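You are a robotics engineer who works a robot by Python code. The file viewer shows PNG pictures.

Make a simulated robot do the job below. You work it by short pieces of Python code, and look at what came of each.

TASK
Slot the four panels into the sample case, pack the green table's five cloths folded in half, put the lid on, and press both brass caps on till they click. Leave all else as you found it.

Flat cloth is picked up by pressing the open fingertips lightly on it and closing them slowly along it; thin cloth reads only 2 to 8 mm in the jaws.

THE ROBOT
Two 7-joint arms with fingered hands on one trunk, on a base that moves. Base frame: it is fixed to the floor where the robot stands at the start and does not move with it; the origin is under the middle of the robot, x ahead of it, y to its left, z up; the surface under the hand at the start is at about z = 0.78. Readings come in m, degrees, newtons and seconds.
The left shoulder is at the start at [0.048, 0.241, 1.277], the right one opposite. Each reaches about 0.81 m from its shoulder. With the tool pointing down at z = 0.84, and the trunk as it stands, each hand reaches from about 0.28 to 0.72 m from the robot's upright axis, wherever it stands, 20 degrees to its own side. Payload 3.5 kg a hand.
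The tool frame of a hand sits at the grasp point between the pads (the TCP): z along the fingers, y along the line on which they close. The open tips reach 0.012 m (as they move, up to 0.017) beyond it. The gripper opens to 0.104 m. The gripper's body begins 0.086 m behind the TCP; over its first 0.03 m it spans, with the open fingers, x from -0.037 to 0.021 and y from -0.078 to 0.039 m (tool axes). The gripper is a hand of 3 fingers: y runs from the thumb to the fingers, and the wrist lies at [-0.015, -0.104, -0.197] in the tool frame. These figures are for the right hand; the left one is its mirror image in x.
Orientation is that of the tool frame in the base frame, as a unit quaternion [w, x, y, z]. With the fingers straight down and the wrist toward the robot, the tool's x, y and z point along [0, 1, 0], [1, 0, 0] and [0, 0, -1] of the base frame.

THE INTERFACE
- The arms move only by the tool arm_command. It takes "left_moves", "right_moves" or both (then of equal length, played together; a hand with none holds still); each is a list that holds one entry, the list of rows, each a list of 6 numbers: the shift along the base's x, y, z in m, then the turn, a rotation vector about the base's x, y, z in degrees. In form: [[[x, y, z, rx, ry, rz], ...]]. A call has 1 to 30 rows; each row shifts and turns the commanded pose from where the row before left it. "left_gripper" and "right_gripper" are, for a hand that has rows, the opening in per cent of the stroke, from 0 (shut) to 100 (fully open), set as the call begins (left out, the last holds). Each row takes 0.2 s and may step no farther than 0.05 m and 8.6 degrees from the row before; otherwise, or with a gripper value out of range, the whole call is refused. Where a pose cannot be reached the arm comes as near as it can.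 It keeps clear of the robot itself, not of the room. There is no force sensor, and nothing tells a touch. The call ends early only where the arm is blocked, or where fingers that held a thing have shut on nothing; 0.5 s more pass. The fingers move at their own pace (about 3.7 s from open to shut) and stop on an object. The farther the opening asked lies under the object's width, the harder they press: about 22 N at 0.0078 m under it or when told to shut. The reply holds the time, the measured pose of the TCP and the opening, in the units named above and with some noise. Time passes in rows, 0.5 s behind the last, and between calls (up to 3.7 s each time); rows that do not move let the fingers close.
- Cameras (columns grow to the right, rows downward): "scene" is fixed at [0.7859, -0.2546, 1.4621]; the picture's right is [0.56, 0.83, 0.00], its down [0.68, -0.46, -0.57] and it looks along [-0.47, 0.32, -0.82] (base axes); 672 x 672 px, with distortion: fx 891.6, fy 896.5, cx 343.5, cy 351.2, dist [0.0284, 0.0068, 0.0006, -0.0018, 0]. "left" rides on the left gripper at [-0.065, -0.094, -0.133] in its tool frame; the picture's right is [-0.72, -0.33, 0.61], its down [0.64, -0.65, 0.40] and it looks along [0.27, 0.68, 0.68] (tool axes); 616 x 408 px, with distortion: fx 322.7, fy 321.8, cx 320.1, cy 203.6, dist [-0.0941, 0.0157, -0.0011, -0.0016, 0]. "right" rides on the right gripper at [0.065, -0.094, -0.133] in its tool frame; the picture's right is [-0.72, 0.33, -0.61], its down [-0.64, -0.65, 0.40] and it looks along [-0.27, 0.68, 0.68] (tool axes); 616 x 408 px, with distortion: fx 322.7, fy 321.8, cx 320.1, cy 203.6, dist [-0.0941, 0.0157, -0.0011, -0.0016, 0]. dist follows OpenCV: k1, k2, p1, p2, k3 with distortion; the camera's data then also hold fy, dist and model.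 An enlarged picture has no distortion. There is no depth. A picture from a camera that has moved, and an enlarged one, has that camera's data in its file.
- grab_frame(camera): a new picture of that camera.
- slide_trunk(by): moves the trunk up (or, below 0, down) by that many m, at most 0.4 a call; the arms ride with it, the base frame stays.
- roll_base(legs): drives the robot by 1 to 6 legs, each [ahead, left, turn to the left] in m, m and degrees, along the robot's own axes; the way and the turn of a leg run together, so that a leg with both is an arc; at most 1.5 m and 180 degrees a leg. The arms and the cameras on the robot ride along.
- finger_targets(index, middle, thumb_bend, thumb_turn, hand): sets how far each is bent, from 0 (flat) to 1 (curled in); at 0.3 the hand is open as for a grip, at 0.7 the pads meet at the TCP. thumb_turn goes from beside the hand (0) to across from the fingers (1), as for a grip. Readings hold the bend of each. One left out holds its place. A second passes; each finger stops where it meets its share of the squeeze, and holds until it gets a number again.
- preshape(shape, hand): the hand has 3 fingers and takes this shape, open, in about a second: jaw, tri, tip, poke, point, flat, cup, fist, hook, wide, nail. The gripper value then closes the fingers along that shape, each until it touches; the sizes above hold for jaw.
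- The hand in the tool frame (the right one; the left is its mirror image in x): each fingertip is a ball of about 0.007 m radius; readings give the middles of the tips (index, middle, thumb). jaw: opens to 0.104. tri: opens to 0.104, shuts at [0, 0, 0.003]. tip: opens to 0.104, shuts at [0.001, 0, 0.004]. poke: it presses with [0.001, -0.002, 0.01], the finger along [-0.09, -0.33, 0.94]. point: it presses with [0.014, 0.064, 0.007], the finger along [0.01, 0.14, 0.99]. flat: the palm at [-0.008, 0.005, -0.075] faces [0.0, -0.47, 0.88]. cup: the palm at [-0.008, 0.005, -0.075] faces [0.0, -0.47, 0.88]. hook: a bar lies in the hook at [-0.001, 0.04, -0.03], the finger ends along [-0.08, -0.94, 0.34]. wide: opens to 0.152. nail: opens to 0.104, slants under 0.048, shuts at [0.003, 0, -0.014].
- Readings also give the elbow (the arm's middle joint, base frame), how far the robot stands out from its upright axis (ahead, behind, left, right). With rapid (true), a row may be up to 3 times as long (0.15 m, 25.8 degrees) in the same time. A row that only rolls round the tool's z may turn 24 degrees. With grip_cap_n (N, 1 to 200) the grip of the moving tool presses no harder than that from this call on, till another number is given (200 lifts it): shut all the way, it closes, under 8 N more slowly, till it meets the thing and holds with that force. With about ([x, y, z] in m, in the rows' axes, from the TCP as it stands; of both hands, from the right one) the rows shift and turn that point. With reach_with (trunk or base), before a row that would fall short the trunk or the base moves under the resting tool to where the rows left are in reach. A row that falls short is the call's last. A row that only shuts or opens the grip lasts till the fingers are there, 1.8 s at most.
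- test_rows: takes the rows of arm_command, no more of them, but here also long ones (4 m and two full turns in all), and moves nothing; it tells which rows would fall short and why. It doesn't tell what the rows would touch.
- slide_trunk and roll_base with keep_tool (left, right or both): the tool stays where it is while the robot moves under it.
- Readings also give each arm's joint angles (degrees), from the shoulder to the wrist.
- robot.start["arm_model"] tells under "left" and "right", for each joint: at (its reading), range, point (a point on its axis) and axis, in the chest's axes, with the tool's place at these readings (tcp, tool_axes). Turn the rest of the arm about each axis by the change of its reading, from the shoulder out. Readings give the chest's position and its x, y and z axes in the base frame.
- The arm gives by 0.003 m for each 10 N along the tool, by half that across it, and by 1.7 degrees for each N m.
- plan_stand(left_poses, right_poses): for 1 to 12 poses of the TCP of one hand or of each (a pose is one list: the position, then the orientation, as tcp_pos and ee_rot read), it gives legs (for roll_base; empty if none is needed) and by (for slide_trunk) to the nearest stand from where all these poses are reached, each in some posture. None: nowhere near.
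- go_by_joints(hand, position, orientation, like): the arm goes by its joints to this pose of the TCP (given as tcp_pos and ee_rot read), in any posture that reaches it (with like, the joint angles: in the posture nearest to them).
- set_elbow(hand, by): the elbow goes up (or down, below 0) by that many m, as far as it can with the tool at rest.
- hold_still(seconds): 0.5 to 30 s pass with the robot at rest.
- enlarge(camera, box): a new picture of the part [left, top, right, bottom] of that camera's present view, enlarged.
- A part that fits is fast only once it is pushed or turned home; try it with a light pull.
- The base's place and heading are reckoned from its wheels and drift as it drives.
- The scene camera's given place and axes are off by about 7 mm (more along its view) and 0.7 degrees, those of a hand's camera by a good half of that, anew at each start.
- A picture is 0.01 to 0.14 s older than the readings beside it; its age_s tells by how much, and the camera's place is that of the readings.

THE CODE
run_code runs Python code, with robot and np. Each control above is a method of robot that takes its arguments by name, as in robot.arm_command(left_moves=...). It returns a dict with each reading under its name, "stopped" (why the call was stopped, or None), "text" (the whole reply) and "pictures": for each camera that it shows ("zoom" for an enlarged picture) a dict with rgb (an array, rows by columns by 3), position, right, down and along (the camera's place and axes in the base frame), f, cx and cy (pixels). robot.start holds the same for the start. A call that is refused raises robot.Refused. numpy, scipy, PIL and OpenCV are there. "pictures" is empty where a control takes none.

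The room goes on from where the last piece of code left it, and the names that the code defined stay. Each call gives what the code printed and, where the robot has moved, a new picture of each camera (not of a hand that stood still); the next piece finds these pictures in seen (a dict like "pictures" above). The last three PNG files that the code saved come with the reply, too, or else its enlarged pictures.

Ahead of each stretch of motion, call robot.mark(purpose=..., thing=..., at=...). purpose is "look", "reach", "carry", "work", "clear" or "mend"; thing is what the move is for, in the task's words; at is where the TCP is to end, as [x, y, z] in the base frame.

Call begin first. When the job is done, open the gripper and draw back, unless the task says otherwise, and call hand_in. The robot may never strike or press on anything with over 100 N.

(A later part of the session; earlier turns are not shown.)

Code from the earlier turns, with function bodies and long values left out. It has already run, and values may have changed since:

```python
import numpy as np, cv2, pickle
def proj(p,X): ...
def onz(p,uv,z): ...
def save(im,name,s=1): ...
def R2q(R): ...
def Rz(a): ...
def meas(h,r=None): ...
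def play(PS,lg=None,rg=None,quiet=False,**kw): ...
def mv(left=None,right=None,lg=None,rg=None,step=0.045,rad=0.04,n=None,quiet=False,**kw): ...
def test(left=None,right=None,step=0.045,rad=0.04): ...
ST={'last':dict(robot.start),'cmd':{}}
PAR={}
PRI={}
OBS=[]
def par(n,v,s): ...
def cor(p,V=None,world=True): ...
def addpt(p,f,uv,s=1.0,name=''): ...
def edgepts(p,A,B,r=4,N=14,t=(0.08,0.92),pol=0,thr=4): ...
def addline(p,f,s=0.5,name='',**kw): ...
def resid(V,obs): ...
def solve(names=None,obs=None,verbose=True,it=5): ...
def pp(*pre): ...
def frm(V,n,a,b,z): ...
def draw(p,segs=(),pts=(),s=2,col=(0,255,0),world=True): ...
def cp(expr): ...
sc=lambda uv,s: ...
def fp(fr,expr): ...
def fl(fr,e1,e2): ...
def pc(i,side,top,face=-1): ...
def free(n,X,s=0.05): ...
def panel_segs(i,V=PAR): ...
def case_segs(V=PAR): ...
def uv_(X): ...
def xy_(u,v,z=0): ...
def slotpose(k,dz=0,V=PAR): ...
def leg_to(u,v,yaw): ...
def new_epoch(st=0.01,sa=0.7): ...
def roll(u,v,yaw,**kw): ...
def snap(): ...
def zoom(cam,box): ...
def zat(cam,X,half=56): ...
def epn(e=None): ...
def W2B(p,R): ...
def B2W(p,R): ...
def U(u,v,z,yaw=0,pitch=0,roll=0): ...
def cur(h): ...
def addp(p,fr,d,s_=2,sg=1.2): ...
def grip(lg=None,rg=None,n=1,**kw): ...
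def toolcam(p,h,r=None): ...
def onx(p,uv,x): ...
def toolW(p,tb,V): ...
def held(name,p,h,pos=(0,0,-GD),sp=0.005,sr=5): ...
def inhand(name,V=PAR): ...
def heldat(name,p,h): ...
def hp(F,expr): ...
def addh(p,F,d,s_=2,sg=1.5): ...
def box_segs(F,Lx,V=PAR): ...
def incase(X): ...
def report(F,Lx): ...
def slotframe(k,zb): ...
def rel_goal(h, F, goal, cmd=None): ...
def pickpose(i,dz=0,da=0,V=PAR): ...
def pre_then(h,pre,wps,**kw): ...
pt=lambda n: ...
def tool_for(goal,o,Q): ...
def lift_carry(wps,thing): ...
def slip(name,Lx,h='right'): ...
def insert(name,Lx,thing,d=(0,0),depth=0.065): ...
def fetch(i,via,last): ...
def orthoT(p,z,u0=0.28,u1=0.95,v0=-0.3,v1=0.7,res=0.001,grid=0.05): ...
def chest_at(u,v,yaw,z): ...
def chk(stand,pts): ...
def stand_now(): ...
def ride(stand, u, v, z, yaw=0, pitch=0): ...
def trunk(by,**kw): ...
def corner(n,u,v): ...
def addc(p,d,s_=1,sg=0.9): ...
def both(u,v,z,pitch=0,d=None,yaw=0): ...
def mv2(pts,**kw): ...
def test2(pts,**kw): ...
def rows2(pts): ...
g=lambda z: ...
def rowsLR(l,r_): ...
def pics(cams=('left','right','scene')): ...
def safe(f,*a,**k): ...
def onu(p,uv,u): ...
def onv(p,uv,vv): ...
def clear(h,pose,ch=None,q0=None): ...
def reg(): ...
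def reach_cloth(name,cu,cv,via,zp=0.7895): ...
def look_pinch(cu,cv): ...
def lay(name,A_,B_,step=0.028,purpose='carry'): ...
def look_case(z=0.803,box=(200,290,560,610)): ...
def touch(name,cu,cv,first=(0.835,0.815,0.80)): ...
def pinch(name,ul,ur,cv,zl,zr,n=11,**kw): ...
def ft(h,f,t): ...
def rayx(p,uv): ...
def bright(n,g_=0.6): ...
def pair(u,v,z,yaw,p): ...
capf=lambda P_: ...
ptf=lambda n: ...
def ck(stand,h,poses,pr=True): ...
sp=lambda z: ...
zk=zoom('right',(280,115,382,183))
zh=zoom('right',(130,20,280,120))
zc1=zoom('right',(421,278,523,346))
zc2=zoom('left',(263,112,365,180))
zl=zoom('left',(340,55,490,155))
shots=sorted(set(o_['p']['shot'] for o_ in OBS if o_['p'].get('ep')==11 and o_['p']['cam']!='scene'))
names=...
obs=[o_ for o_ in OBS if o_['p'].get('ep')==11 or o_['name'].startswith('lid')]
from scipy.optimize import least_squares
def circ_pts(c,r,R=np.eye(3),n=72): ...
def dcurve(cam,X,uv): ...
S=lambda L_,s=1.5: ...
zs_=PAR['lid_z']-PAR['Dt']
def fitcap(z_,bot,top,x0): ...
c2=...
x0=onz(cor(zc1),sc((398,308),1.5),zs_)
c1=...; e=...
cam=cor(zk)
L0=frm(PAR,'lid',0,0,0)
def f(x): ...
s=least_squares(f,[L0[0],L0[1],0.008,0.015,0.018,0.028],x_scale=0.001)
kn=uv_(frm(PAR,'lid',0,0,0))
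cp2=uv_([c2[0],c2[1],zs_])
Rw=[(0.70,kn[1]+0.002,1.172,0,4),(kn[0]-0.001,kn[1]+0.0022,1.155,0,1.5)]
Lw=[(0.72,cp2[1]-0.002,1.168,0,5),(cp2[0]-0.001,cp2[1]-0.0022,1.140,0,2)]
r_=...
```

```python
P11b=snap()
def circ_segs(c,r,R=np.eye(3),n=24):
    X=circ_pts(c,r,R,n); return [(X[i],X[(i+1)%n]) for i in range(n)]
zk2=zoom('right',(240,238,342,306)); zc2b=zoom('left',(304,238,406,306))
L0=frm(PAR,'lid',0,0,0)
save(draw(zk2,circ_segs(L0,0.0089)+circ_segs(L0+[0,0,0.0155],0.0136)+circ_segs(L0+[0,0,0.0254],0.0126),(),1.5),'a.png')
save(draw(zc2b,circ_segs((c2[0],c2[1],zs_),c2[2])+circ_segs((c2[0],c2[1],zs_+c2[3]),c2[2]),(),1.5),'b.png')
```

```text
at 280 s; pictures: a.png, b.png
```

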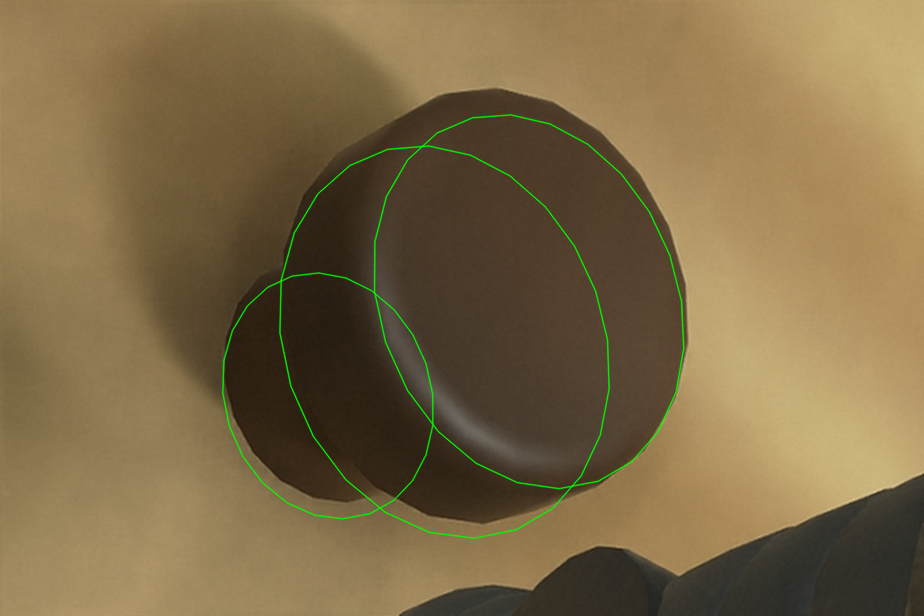

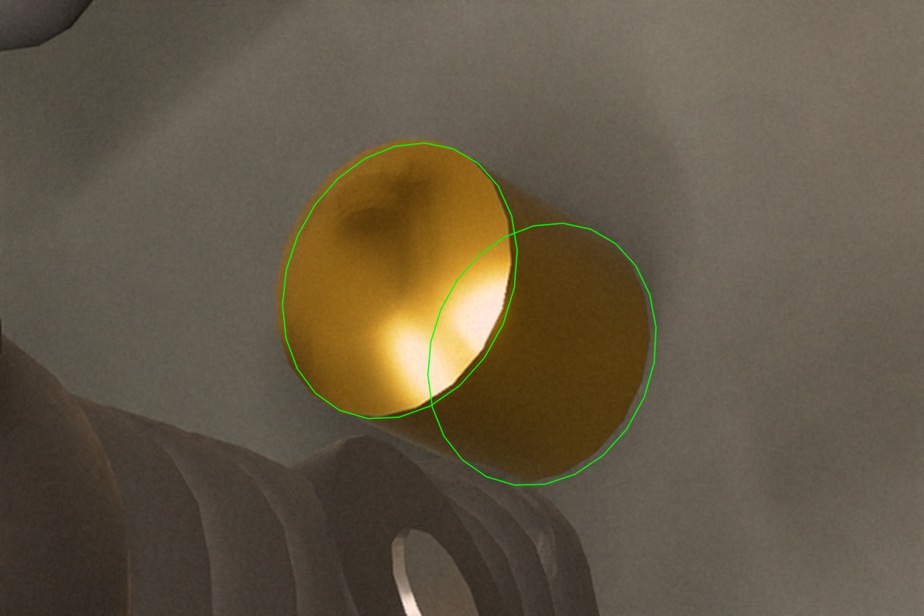

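```python
kn2=kn+np.array([0.0008,0.0006,0])
gR=(kn2[0]-0.0008,kn2[1]+0.0022); gL=(cp2[0]-0.0010,cp2[1]-0.0022)
Rr=[(gR[0],gR[1],z_,0,1.5) for z_ in (1.149,1.139,1.132,1.129)]
Lr=[(gL[0],gL[1],z_,0,2) for z_ in (1.134,1.125,1.119,1.1162)]
safe(play,rowsLR(Lr,Rr),30,40)
safe(grip,0,0)
r=ST['last']; print(r['left_width'],r['left_fingertips'],r['right_width'],r['right_fingertips'])
```

```text
t 281.3 stopped: None base [0.0522, 0.4318, 9.5] chest [0.0592, 0.433, 1.4284]
  left [0.6965 0.682  1.1163] ypr [ 9.7  2.  -0.1] w 0.031 err mm [ 0.2 -0.3 -0.3] deg 0.2 J [61.2, 3.7, -36.1, 44.8, 17.5, -61.3, 24.8] elb [0.308, 0.722, 1.298]
  right [0.7099 0.4254 1.1295] ypr [ 9.5  1.6 -0.1] w 0.0415 err mm [-0.  -0.6  0.1] deg 0.2 J [56.8, 5.5, -37.7, 59.4, 15.4, -70.9, 30.3] elb [0.38, 0.232, 1.277]
t 283.3 stopped: None base [0.0522, 0.4318, 9.5] chest [0.059, 0.4332, 1.4284]
  left [0.6964 0.6821 1.1164] ypr [ 9.7  2.  -0.1] w 0.009 err mm [ 0.1 -0.2 -0.2] deg 0.2 J [61.2, 3.7, -36.1, 44.8, 17.5, -61.3, 24.8] elb [0.308, 0.722, 1.298]
  right [0.71   0.4258 1.1297] ypr [ 9.5  1.6 -0.1] w 0.0189 err mm [ 0.1 -0.2  0.3] deg 0.2 J [56.8, 5.4, -37.7, 59.3, 15.4, -70.8, 30.3] elb [0.38, 0.232, 1.277]
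0.009 [[-0.0061, 0.0083, 0.0026], [0.0108, 0.0156, 0.0046], [-0.0014, -0.0094, 0.0018]] 0.0189 [[0.0062, 0.0154, 0.0044], [-0.0111, 0.0159, 0.0034], [-0.0001, -0.0161, 0.0032]]
at 283 s; pictures: scene, right, left
```

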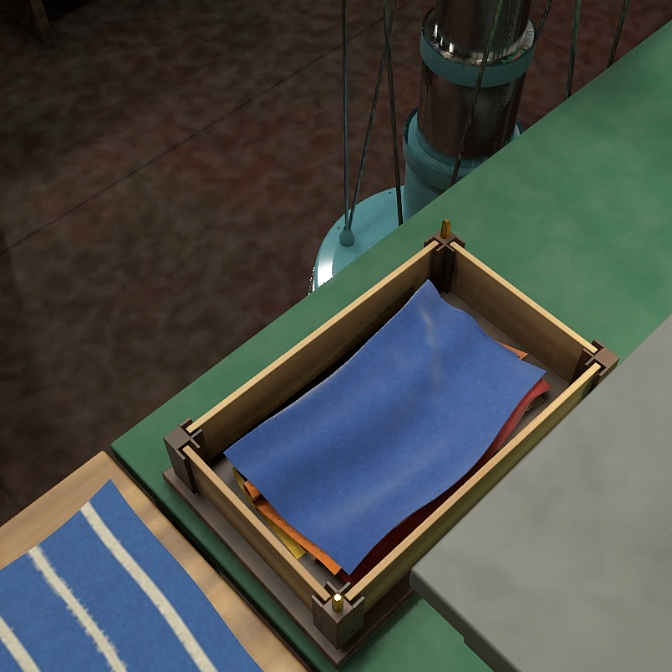

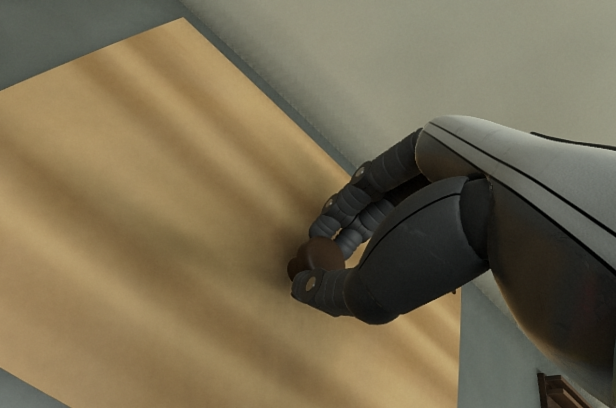

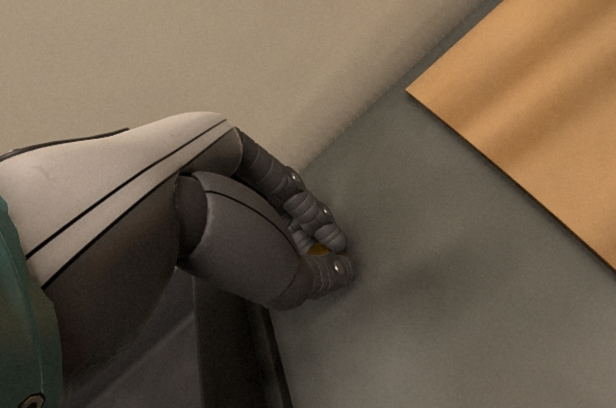

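```python
za=zoom('right',(265,205,385,325)); zb=zoom('left',(265,195,385,315))
g_=lambda im,k=0.7: 255*np.clip(im/255.*1.2,0,1)**k
save(g_(za['rgb']),'a.png',1.6); save(g_(zb['rgb'],0.6),'b.png',1.6)
print(za['rgb'].shape)
```

```text
(411, 616, 3)
at 283 s; pictures: a.png, b.png
```

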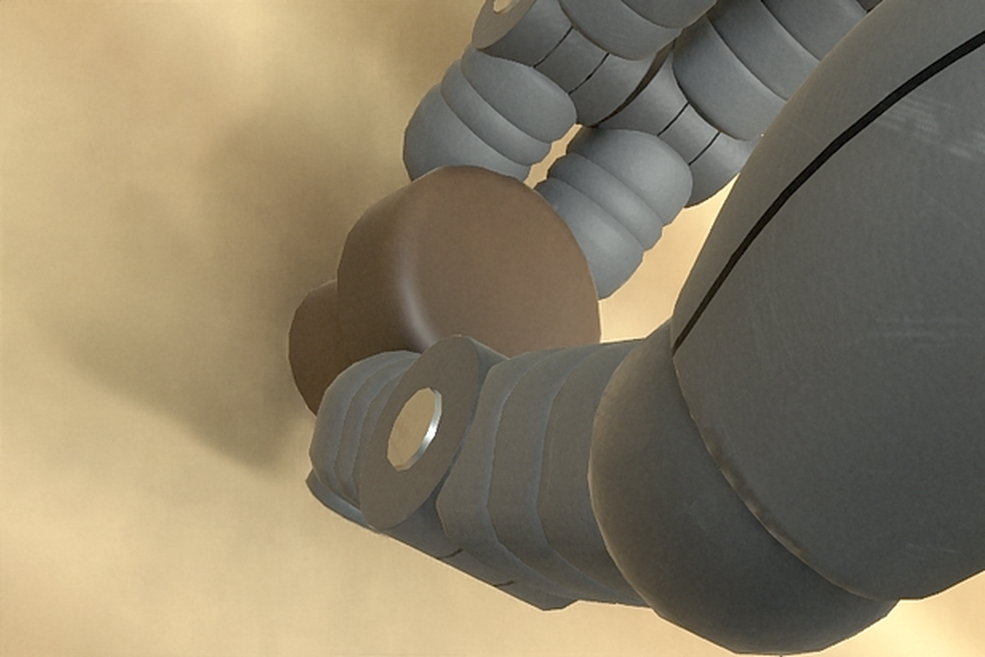

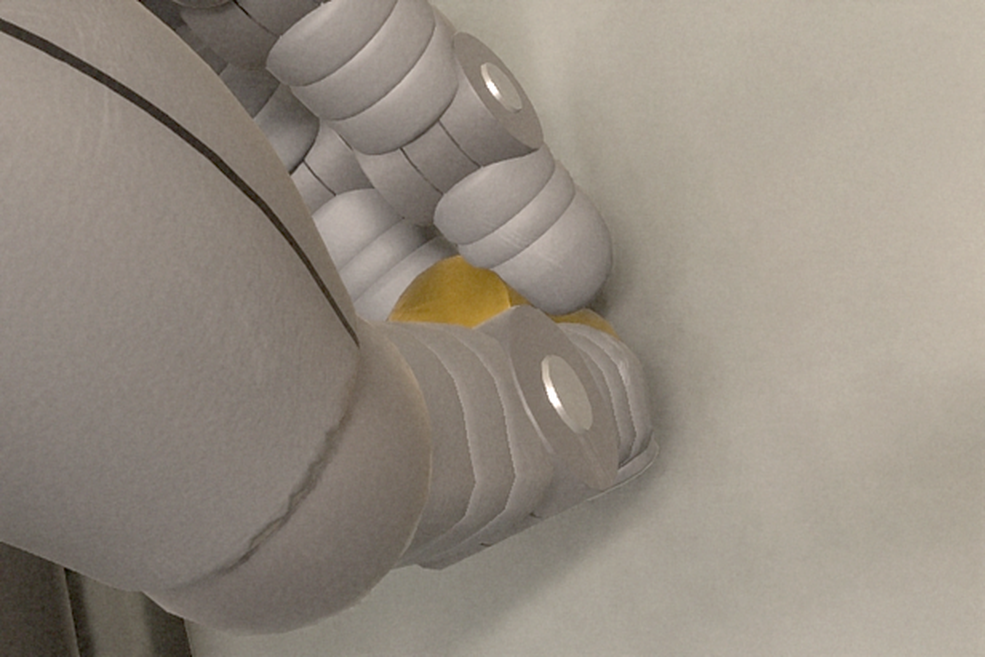

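```python
pL,RL=B2W(*meas('left'))
def capseg(x,y):
    c=pL+RL@np.array([x,y,0.0]); return circ_segs((c[0],c[1],zs_),0.0093)+circ_segs((c[0],c[1],zs_+0.0179),0.0093)
zb2=dict(zb); zb2['rgb']=g_(zb['rgb'],0.6).astype(np.uint8)
save(draw(zb2,capseg(0.0066,0.0022),(),1.6),'a.png')
save(draw(zb2,capseg(0.0022,0.001),(),1.6),'b.png')
za2=dict(za); za2['rgb']=g_(za['rgb']).astype(np.uint8)
L1=xy_(*kn2)
save(draw(za2,circ_segs(L1,0.0089)+circ_segs(L1+[0,0,0.0155],0.0136)+circ_segs(L1+[0,0,0.0254],0.0126),(),1.6),'c.png')
```

```text
at 283 s; pictures: a.png, b.png, c.png
```

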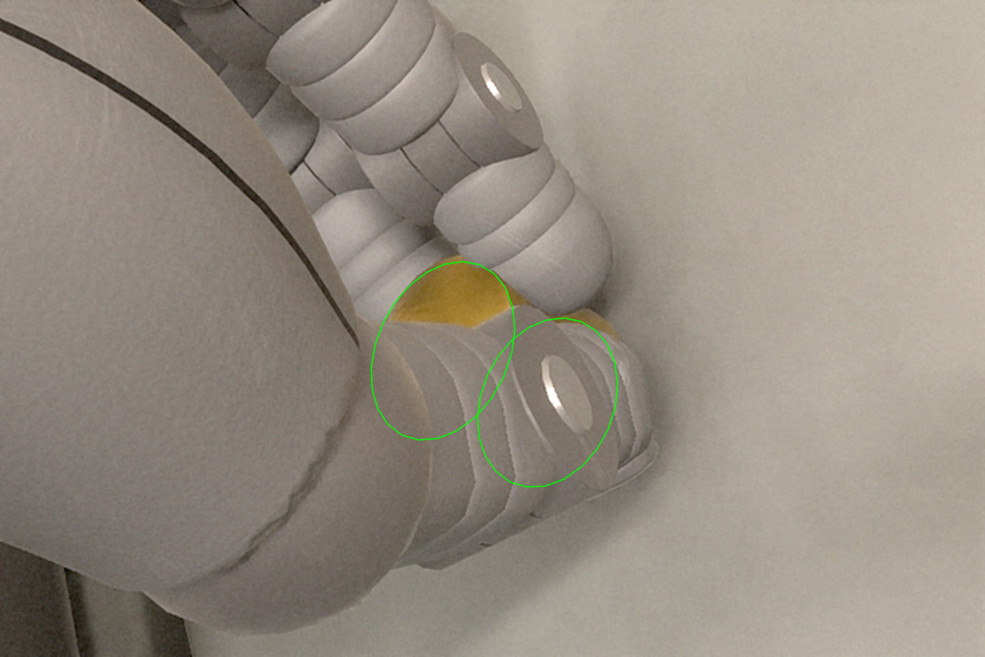

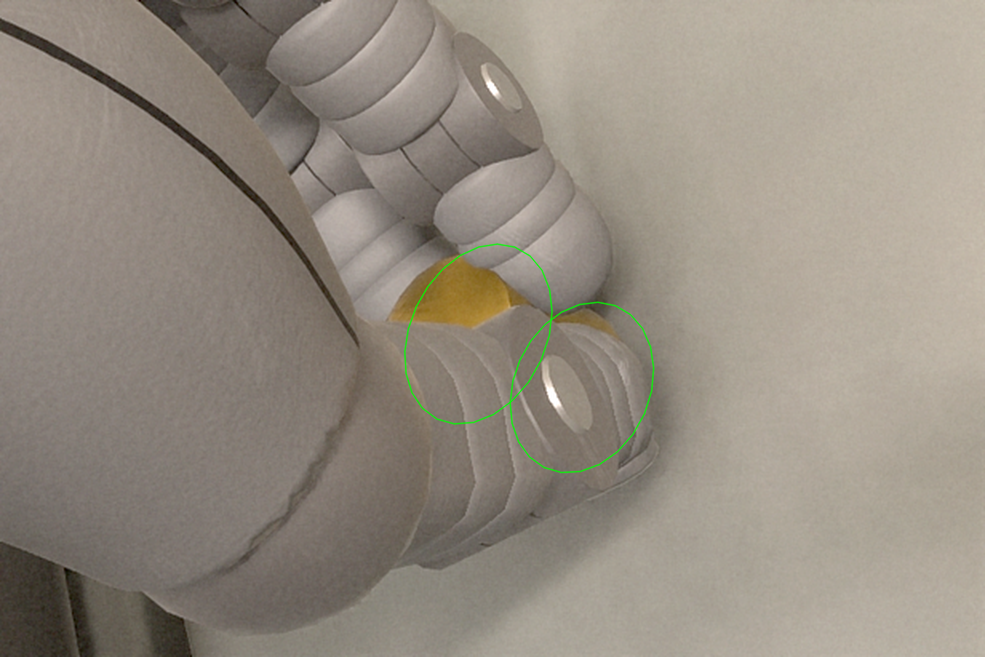

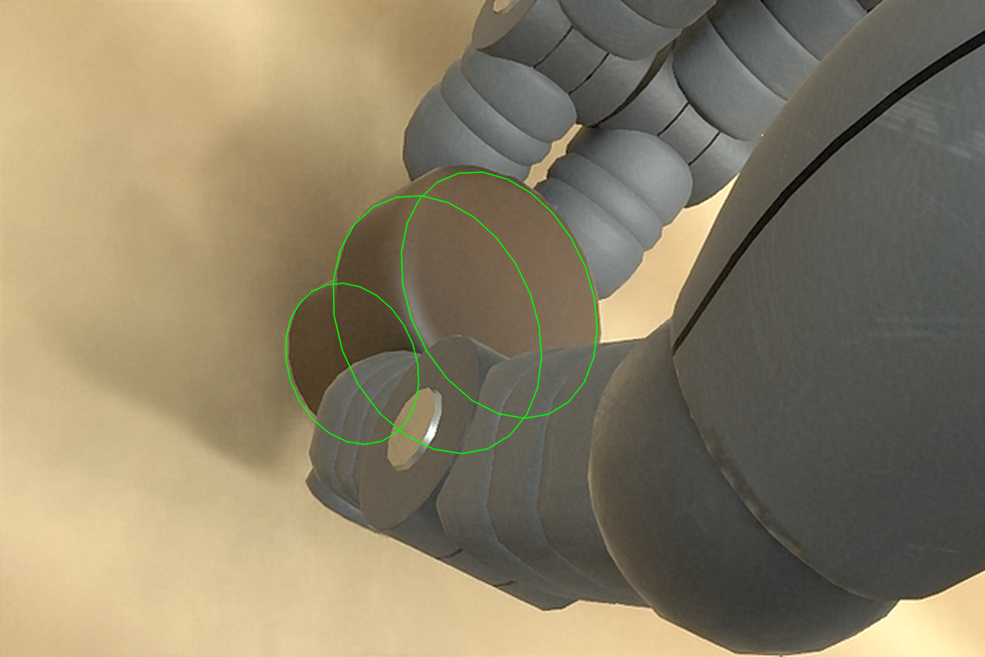

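```python
robot.mark(purpose='mend',thing='a brass cap',at=list(map(float,U(gL[0]+0.002,gL[1]+0.0048,1.1162,0,2)[0])))
ft('left',0.585,0.595)
zb=zoom('left',(265,195,385,315)); zb2=dict(zb); zb2['rgb']=g_(zb['rgb'],0.6).astype(np.uint8)
pL,RL=B2W(*meas('left'))
save(draw(zb2,capseg(0.0066,0.003),(),1.6),'a.png')
```

```text
left t 284.5 None w 0.0298 [0.58, 0.58, 0.59, 1.0] [[-0.0067, 0.0227, 0.0041], [0.0115, 0.0215, 0.0036], [0.0033, -0.0211, 0.0025]] ez -0.0
at 285 s; pictures: scene, left, a.png
```

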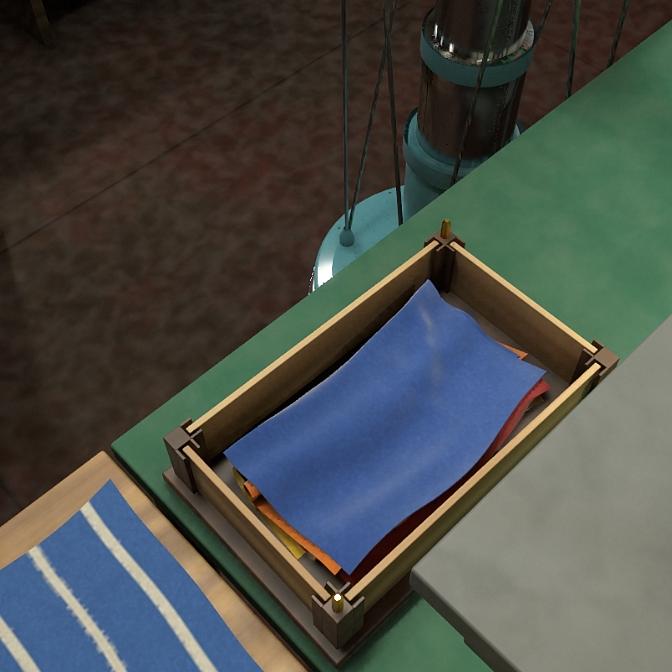

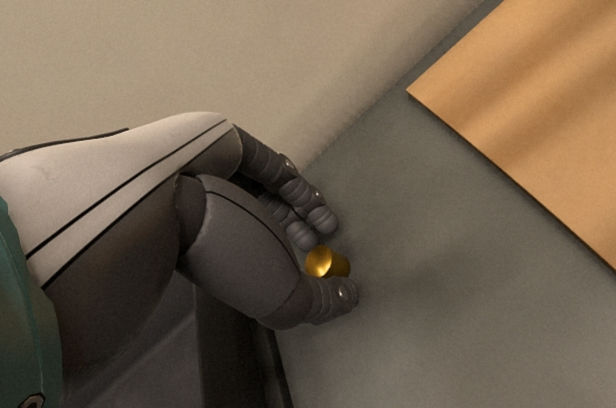

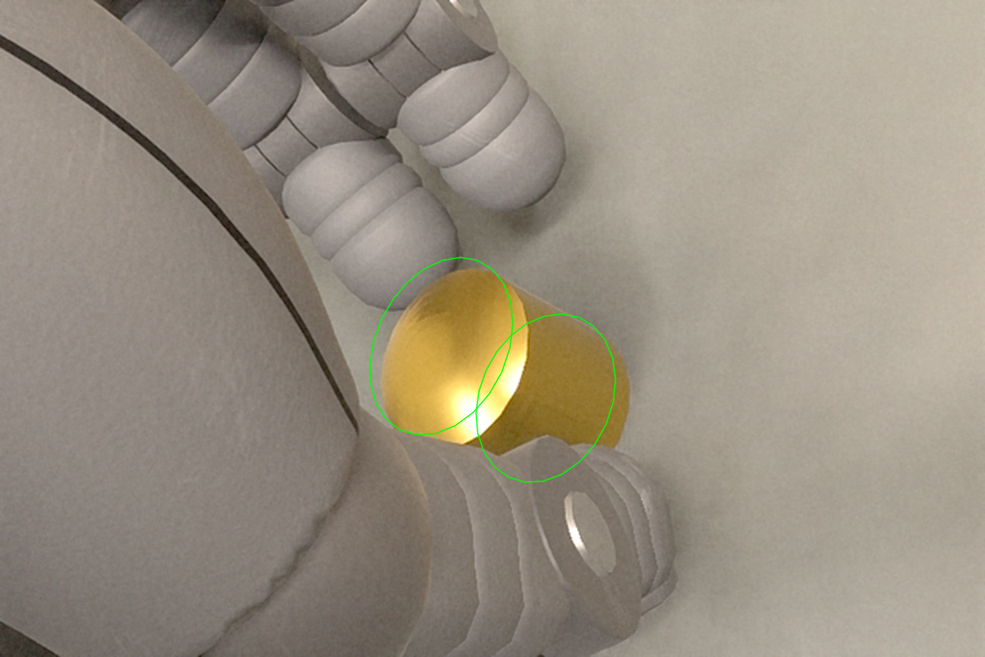

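```python
c2n,e=fitcap(zb,S([(628,375),(629,410),(620,443),(607,341)],1.6),S([(527,330),(525,375),(505,412),(470,443),(382,375),(392,335),(430,285),(475,268),(510,285)],1.6),c2)
print(c2n,e); cpn=uv_([c2n[0],c2n[1],zs_]); print(cpn,cur('left'))
gL=(cpn[0]-0.0008,cpn[1]-0.002)
safe(play,{'left':[U(gL[0],gL[1],1.1162,0,2)]})
ft('left',0.65,0.72)
zb=zoom('left',(265,195,385,315)); zb2=dict(zb); zb2['rgb']=g_(zb['rgb'],0.6).astype(np.uint8)
pL,RL=B2W(*meas('left'))
save(draw(zb2,capseg(0.002,0.001),(),1.6),'a.png')
```

```text
[0.6941 0.6992 0.0095 0.0177] [ 0.   0.1 -0.4  1.4  1.  -1.2 -0.3  0.4  0.5  0.1 -0.4 -1.2 -0. ]
[0.803  0.5708 1.1022] (array([0.8024, 0.565 , 1.1162]), array([ 0.,  2., -0.]))
t 285.1 stopped: None base [0.0522, 0.4318, 9.5] chest [0.059, 0.4333, 1.4283]
  left [0.6954 0.6858 1.1168] ypr [ 9.7  2.  -0.1] w 0.0301 err mm [-0.  -0.2  0.2] deg 0.2 J [60.9, 4.3, -35.9, 45.4, 17.7, -61.5, 24.5] elb [0.307, 0.725, 1.297]
  right [0.7099 0.426  1.1296] ypr [ 9.7  1.6 -0.1] w 0.0186 err mm [-0.   0.   0.2] deg 0.3 J [56.8, 5.4, -37.7, 59.3, 15.4, -70.8, 30.3] elb [0.38, 0.232, 1.277]
left t 286.3 None w 0.0099 [0.63, 0.62, 0.71, 1.0] [[-0.0056, 0.0163, 0.0049], [0.0118, 0.0167, 0.0055], [-0.0006, -0.0089, 0.0043]] ez 0.5
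at 286 s; pictures: scene, left, a.png
```

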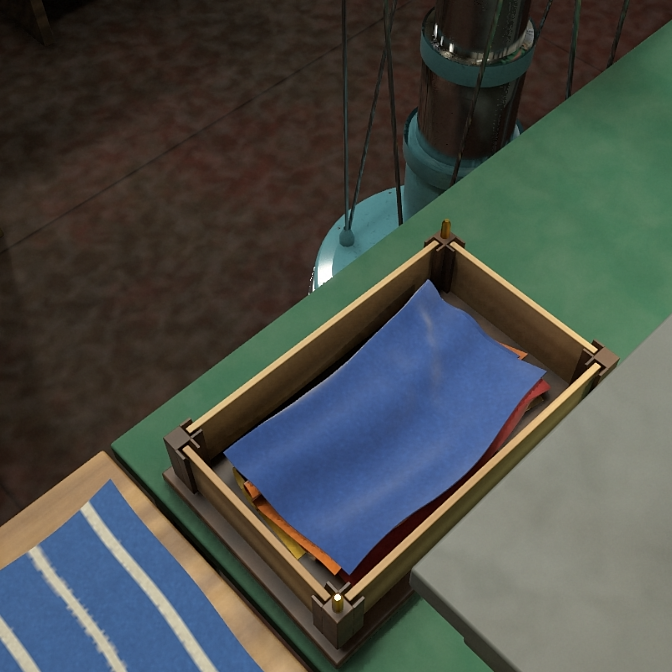

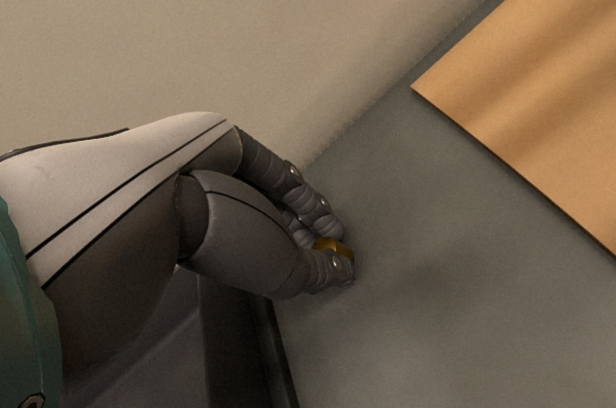

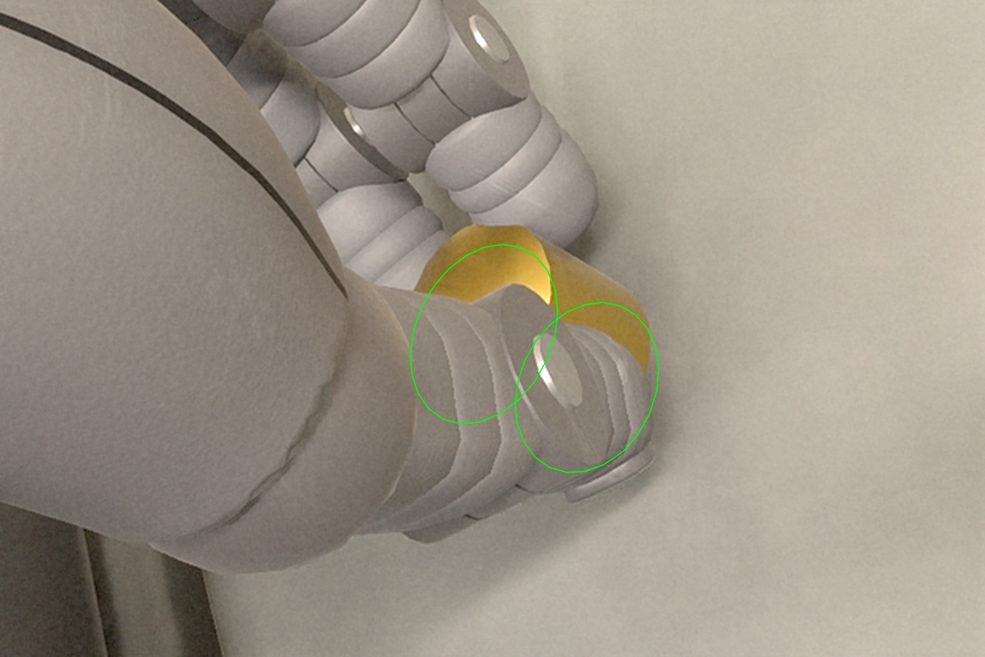

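```python
def P7_(u,v,z,yaw,p):
    x,R_=U(u,v,z,yaw,p); return list(map(float,x))+list(map(float,R2q(R_)))
Lp=[P7_(0.392,0.054,0.93,0,2),P7_(0.392,0.054,0.872,0,2)]
Rp=[P7_(0.50,-0.094,1.12,0,1.5),P7_(0.4824,-0.094,0.884,0,1.5),P7_(0.748,0.02,1.116,0,2),P7_(0.748,0.02,1.15,0,2),P7_(0.572,-0.242,0.872,0,2),P7_(0.572,-0.242,1.0,0,2)]
try:
    r_=robot.plan_stand(left_poses=Lp,right_poses=Rp); print(r_['text'])
except Exception as e: print(e)
for st in [(0.06,0.02,0,1.428),(0.095,0.04,0,1.428),(0.095,0.02,8,1.428),(0.11,0.0,10,1.428),(0.135,0.06,0,1.428)]:
    ck(st,'left',[(0.392,0.054,0.93,0,2),(0.392,0.054,0.872,0,2),(0.392,0.054,0.872,-25,2)])
    ck(st,'right',[(0.52,-0.094,1.16,0,1.5),(0.4824,-0.094,0.884,0,1.5),(0.748,0.02,1.116,0,2),(0.748,0.02,1.116,20,2),(0.572,-0.242,0.872,0,2)])
```

```text
legs: [[-0.075, -0.3, 0.0], [0.0, 0.0, 15.0]]
by: -0.2
(0.06, 0.02, 0, 1.428) left ['0mm/0d el102 m30(j2)', '0mm/0d el89 m30(j2)', '0mm/0d el92 m40(j2)']
(0.06, 0.02, 0, 1.428) right ['0mm/0d el117 m20(j6)', '0mm/0d el85 m46(j2)', '20mm/2d el11 m7(j2)', '19mm/2d el12 m10(j4)', '0mm/0d el63 m51(j3)']
(0.095, 0.04, 0, 1.428) left ['0mm/0d el104 m28(j2)', '0mm/0d el90 m29(j2)', '0mm/0d el94 m39(j2)']
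(0.095, 0.04, 0, 1.428) right ['0mm/0d el126 m18(j4)', '0mm/0d el93 m51(j4)', '0mm/0d el35 m17(j2)', '0mm/0d el36 m21(j2)', '0mm/0d el72 m61(j2)']
(0.095, 0.02, 8, 1.428) left ['0mm/0d el102 m28(j2)', '0mm/0d el89 m28(j2)', '0mm/0d el92 m38(j2)']
(0.095, 0.02, 8, 1.428) right ['0mm/0d el132 m12(j4)', '0mm/0d el97 m47(j4)', '0mm/0d el52 m31(j2)', '0mm/0d el54 m36(j2)', '0mm/0d el81 m63(j4)']
(0.11, 0.0, 10, 1.428) left ['0mm/0d el105 m31(j2)', '0mm/0d el92 m31(j2)', '0mm/0d el95 m41(j2)']
(0.11, 0.0, 10, 1.428) right ['0mm/0d el135 m8(j6)', '0mm/0d el99 m27(j2)', '0mm/0d el59 m19(j2)', '0mm/0d el61 m25(j2)', '0mm/0d el86 m47(j2)']
(0.135, 0.06, 0, 1.428) left ['0mm/0d el104 m27(j2)', '0mm/0d el91 m28(j2)', '0mm/0d el96 m38(j2)']
(0.135, 0.06, 0, 1.428) right ['0mm/0d el136 m8(j4)', '0mm/0d el100 m44(j4)', '0mm/0d el62 m32(j2)', '0mm/0d el62 m36(j2)', '0mm/0d el81 m61(j3)']
at 286 s; pictures: scene
```

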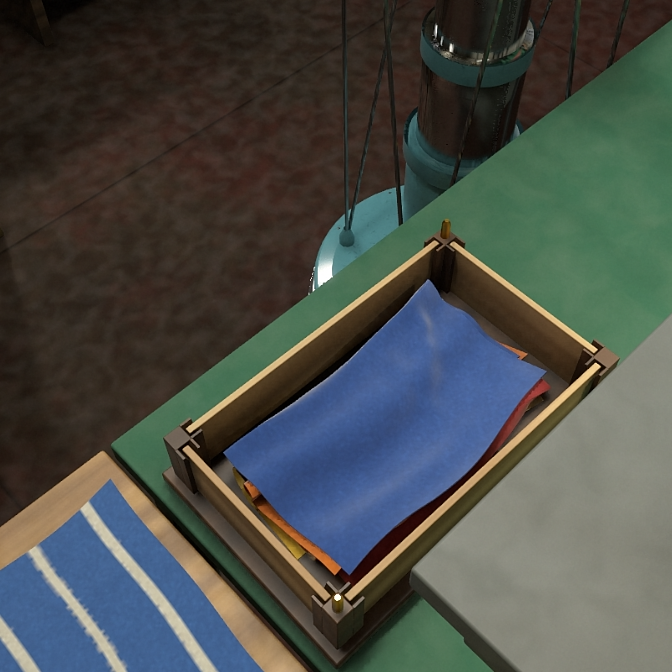

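```python
def asif(st,u,v,z,yaw,p):
    s0=stand_now(); d=Rz(s0[2]-st[2])@np.array([u-st[0],v-st[1],0])
    return U(s0[0]+d[0],s0[1]+d[1],z,yaw+s0[2]-st[2],p)
for st in [(0.085,0.03,10),(0.08,0.04,12)]:
    print(st)
    ck(st+(1.428,),'right',[(0.52,-0.094,1.15,0,1.5),(0.748,0.02,1.116,10,2),(0.572,-0.242,0.872,10,2)])
    Lw=[U(0.58,0.565,1.16,0,2)]+[asif(st,*p) for p in [(0.50,0.20,1.15,10,2),(0.43,0.12,0.98,0,2),(0.392,0.054,0.92,-10,2),(0.392,0.054,0.872,-10,2)]]
    Rw=[U(0.60,0.31,1.16,0,1.5)]+[asif(st,*p) for p in [(0.51,-0.094,1.15,0,1.5),(0.4824,-0.094,0.90,0,1.5),(0.52,-0.2,1.0,5,2),(0.56,-0.2,1.10,10,2)]]
    r_=test(Lw,Rw)
```

```text
(0.085, 0.03, 10)
(0.085, 0.03, 10, 1.428) right ['0mm/0d el132 m12(j4)', '0mm/0d el56 m36(j2)', '0mm/0d el78 m66(j4)']
19 rows: every row is in reach
left fingertips at the last pose, as now bent (base frame): [[0.373, 0.444, 0.868], [0.378, 0.461, 0.868], [0.351, 0.454, 0.868]]
right fingertips at the last pose, as now bent (base frame): [[0.54, 0.206, 1.097], [0.543, 0.189, 1.098], [0.509, 0.194, 1.097]]
(0.08, 0.04, 12)
(0.08, 0.04, 12, 1.428) right ['0mm/0d el133 m11(j4)', '0mm/0d el59 m41(j2)', '0mm/0d el78 m66(j4)']
19 rows: every row is in reach
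left fingertips at the last pose, as now bent (base frame): [[0.378, 0.422, 0.869], [0.383, 0.44, 0.868], [0.356, 0.434, 0.868]]
right fingertips at the last pose, as now bent (base frame): [[0.537, 0.179, 1.097], [0.539, 0.162, 1.098], [0.505, 0.168, 1.097]]
at 286 s; pictures: scene
```

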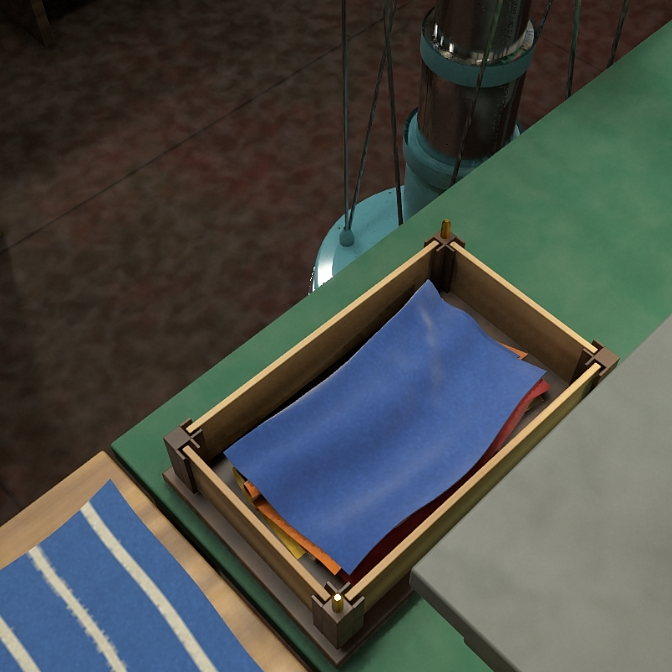

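```python
dz=[0.003,0.008,0.016,0.025,0.031]
robot.mark(purpose='carry',thing='the lid and a brass cap',at=list(map(float,U(0.4824,-0.092,0.884,0,1.5)[0])))
safe(play,rowsLR([(gL[0],gL[1],1.1162+d*1.3,0,2) for d in dz],[(gR[0],gR[1],1.129+d,0,1.5) for d in dz]))
r=ST['last']; print(r['left_width'],r['left_fingertips'],r['right_width'],r['right_fingertips'])
```

```text
t 287.8 stopped: None base [0.0522, 0.4318, 9.5] chest [0.0596, 0.433, 1.4283]
  left [0.6958 0.6861 1.1573] ypr [ 9.7  2.  -0.1] w 0.0099 err mm [0.4 0.1 0.4] deg 0.2 J [63.1, 5.2, -34.9, 50.1, 18.6, -67.7, 24.2] elb [0.311, 0.731, 1.308]
  right [0.7102 0.4258 1.1605] ypr [ 9.5  1.6 -0.1] w 0.0183 err mm [ 0.3 -0.2  0.1] deg 0.2 J [58.9, 5.7, -36.8, 61.9, 16.2, -75.2, 29.7] elb [0.386, 0.232, 1.287]
0.0099 [[-0.005, 0.0142, 0.0041], [0.0121, 0.0153, 0.0053], [0.0, -0.0101, 0.0034]] 0.0183 [[0.0062, 0.0154, 0.0044], [-0.011, 0.0158, 0.0026], [-0.0001, -0.0161, 0.0032]]
at 288 s; pictures: scene, right, left
```

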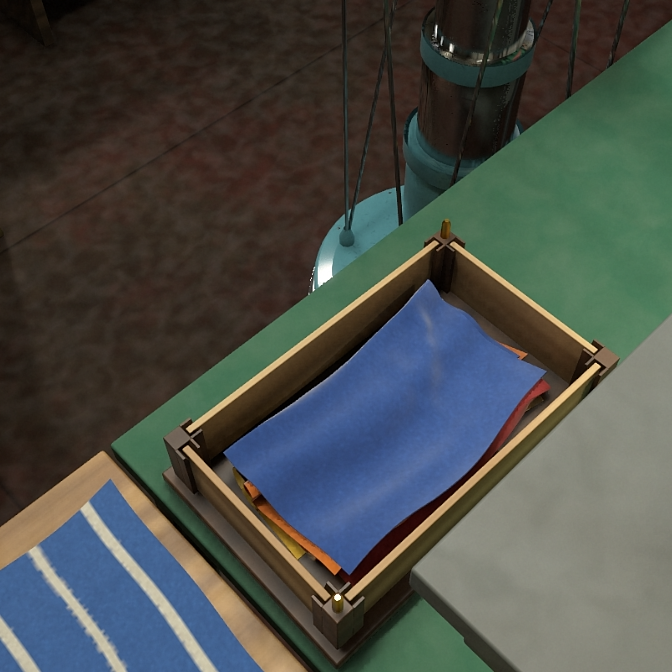

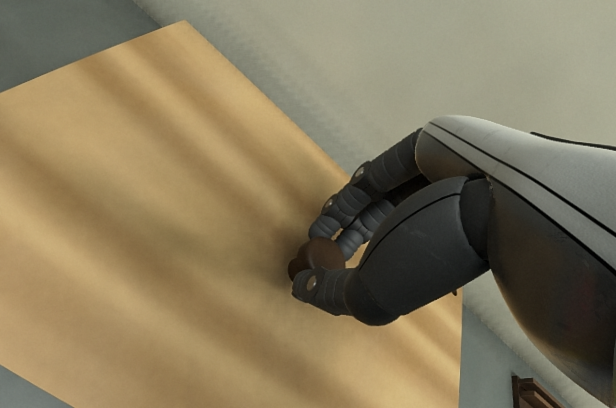

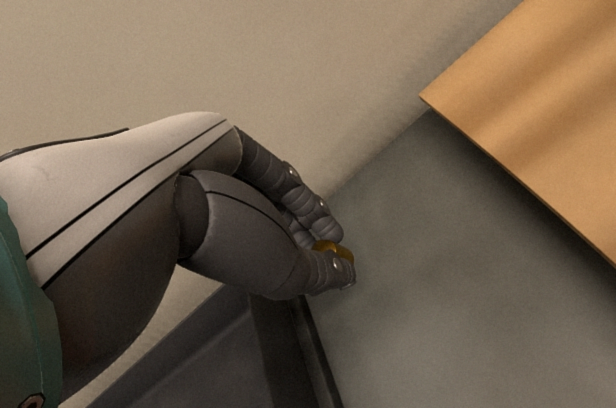

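```python
st=(0.08,0.035,11)
Rw=[asif(st,0.51,-0.092,1.16,0,1.5)]; Lw=[asif(st,0.49,0.22,1.15,8,2)]
print([np.round(uv_(B2W(*w[0])[0]),3) for w in (Lw,Rw)])
r_=test(Lw,Rw)
if 'every row' in r_['text']:
    safe(mv,Lw,Rw,step=0.03)
    roll(*st)
    print(cur('left'),cur('right'))
```

```text
[array([0.564, 0.527, 1.15 ]), array([0.524, 0.217, 1.16 ])]
8 rows: every row is in reach
left fingertips at the last pose, as now bent (base frame): [[0.482, 0.602, 1.147], [0.481, 0.619, 1.146], [0.457, 0.604, 1.146]]
right fingertips at the last pose, as now bent (base frame): [[0.495, 0.299, 1.157], [0.495, 0.282, 1.158], [0.462, 0.294, 1.157]]
t 290.5 stopped: None base [0.0522, 0.4318, 9.5] chest [0.0593, 0.433, 1.4283]
  left [0.4666 0.606  1.1506] ypr [ 6.5  2.2 -0. ] w 0.0096 err mm [-0.3 -0.   0.2] deg 0.2 J [32.3, 18.5, -40.8, 121.9, 10.2, -102.2, 43.4] elb [0.194, 0.779, 1.19]
  right [0.4787 0.293  1.1599] ypr [-1.5  1.5  0. ] w 0.0183 err mm [-0.  -0.6 -0.5] deg 0.1 J [23.0, 30.9, -28.8, 135.7, 12.8, -109.4, 49.9] elb [0.264, 0.079, 1.191]
leg [-0.083 -0.383 10.964]
t 293.0 stopped: None base [0.0707, 0.0473, 20.0] chest [0.0743, 0.0505, 1.4283]
  left [0.445  0.293  1.1502] ypr [16.7  2.1  0. ] w 0.0096 err mm [0. 0. 0.] deg 0.0 J [32.4, 18.5, -40.8, 121.7, 10.3, -102.1, 43.3] elb [0.146, 0.413, 1.19]
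  right [ 0.5118 -0.0129  1.1604] ypr [ 8.9  1.3 -0.1] w 0.018 err mm [0. 0. 0.] deg 0.0 J [23.1, 30.8, -28.9, 135.7, 12.9, -109.6, 49.9] elb [0.34, -0.263, 1.191]
[]
base uv [0.0777 0.0346 0.    ] 10.2 [0.49, 0.24, 0.39, 0.45]
(array([0.4905, 0.2223, 1.1498]), array([7.2088, 2.1316, 0.0153])) (array([ 0.5061, -0.0904,  1.16  ]), array([-0.5409,  1.2924, -0.1008]))
at 293 s; pictures: scene, right, left
```

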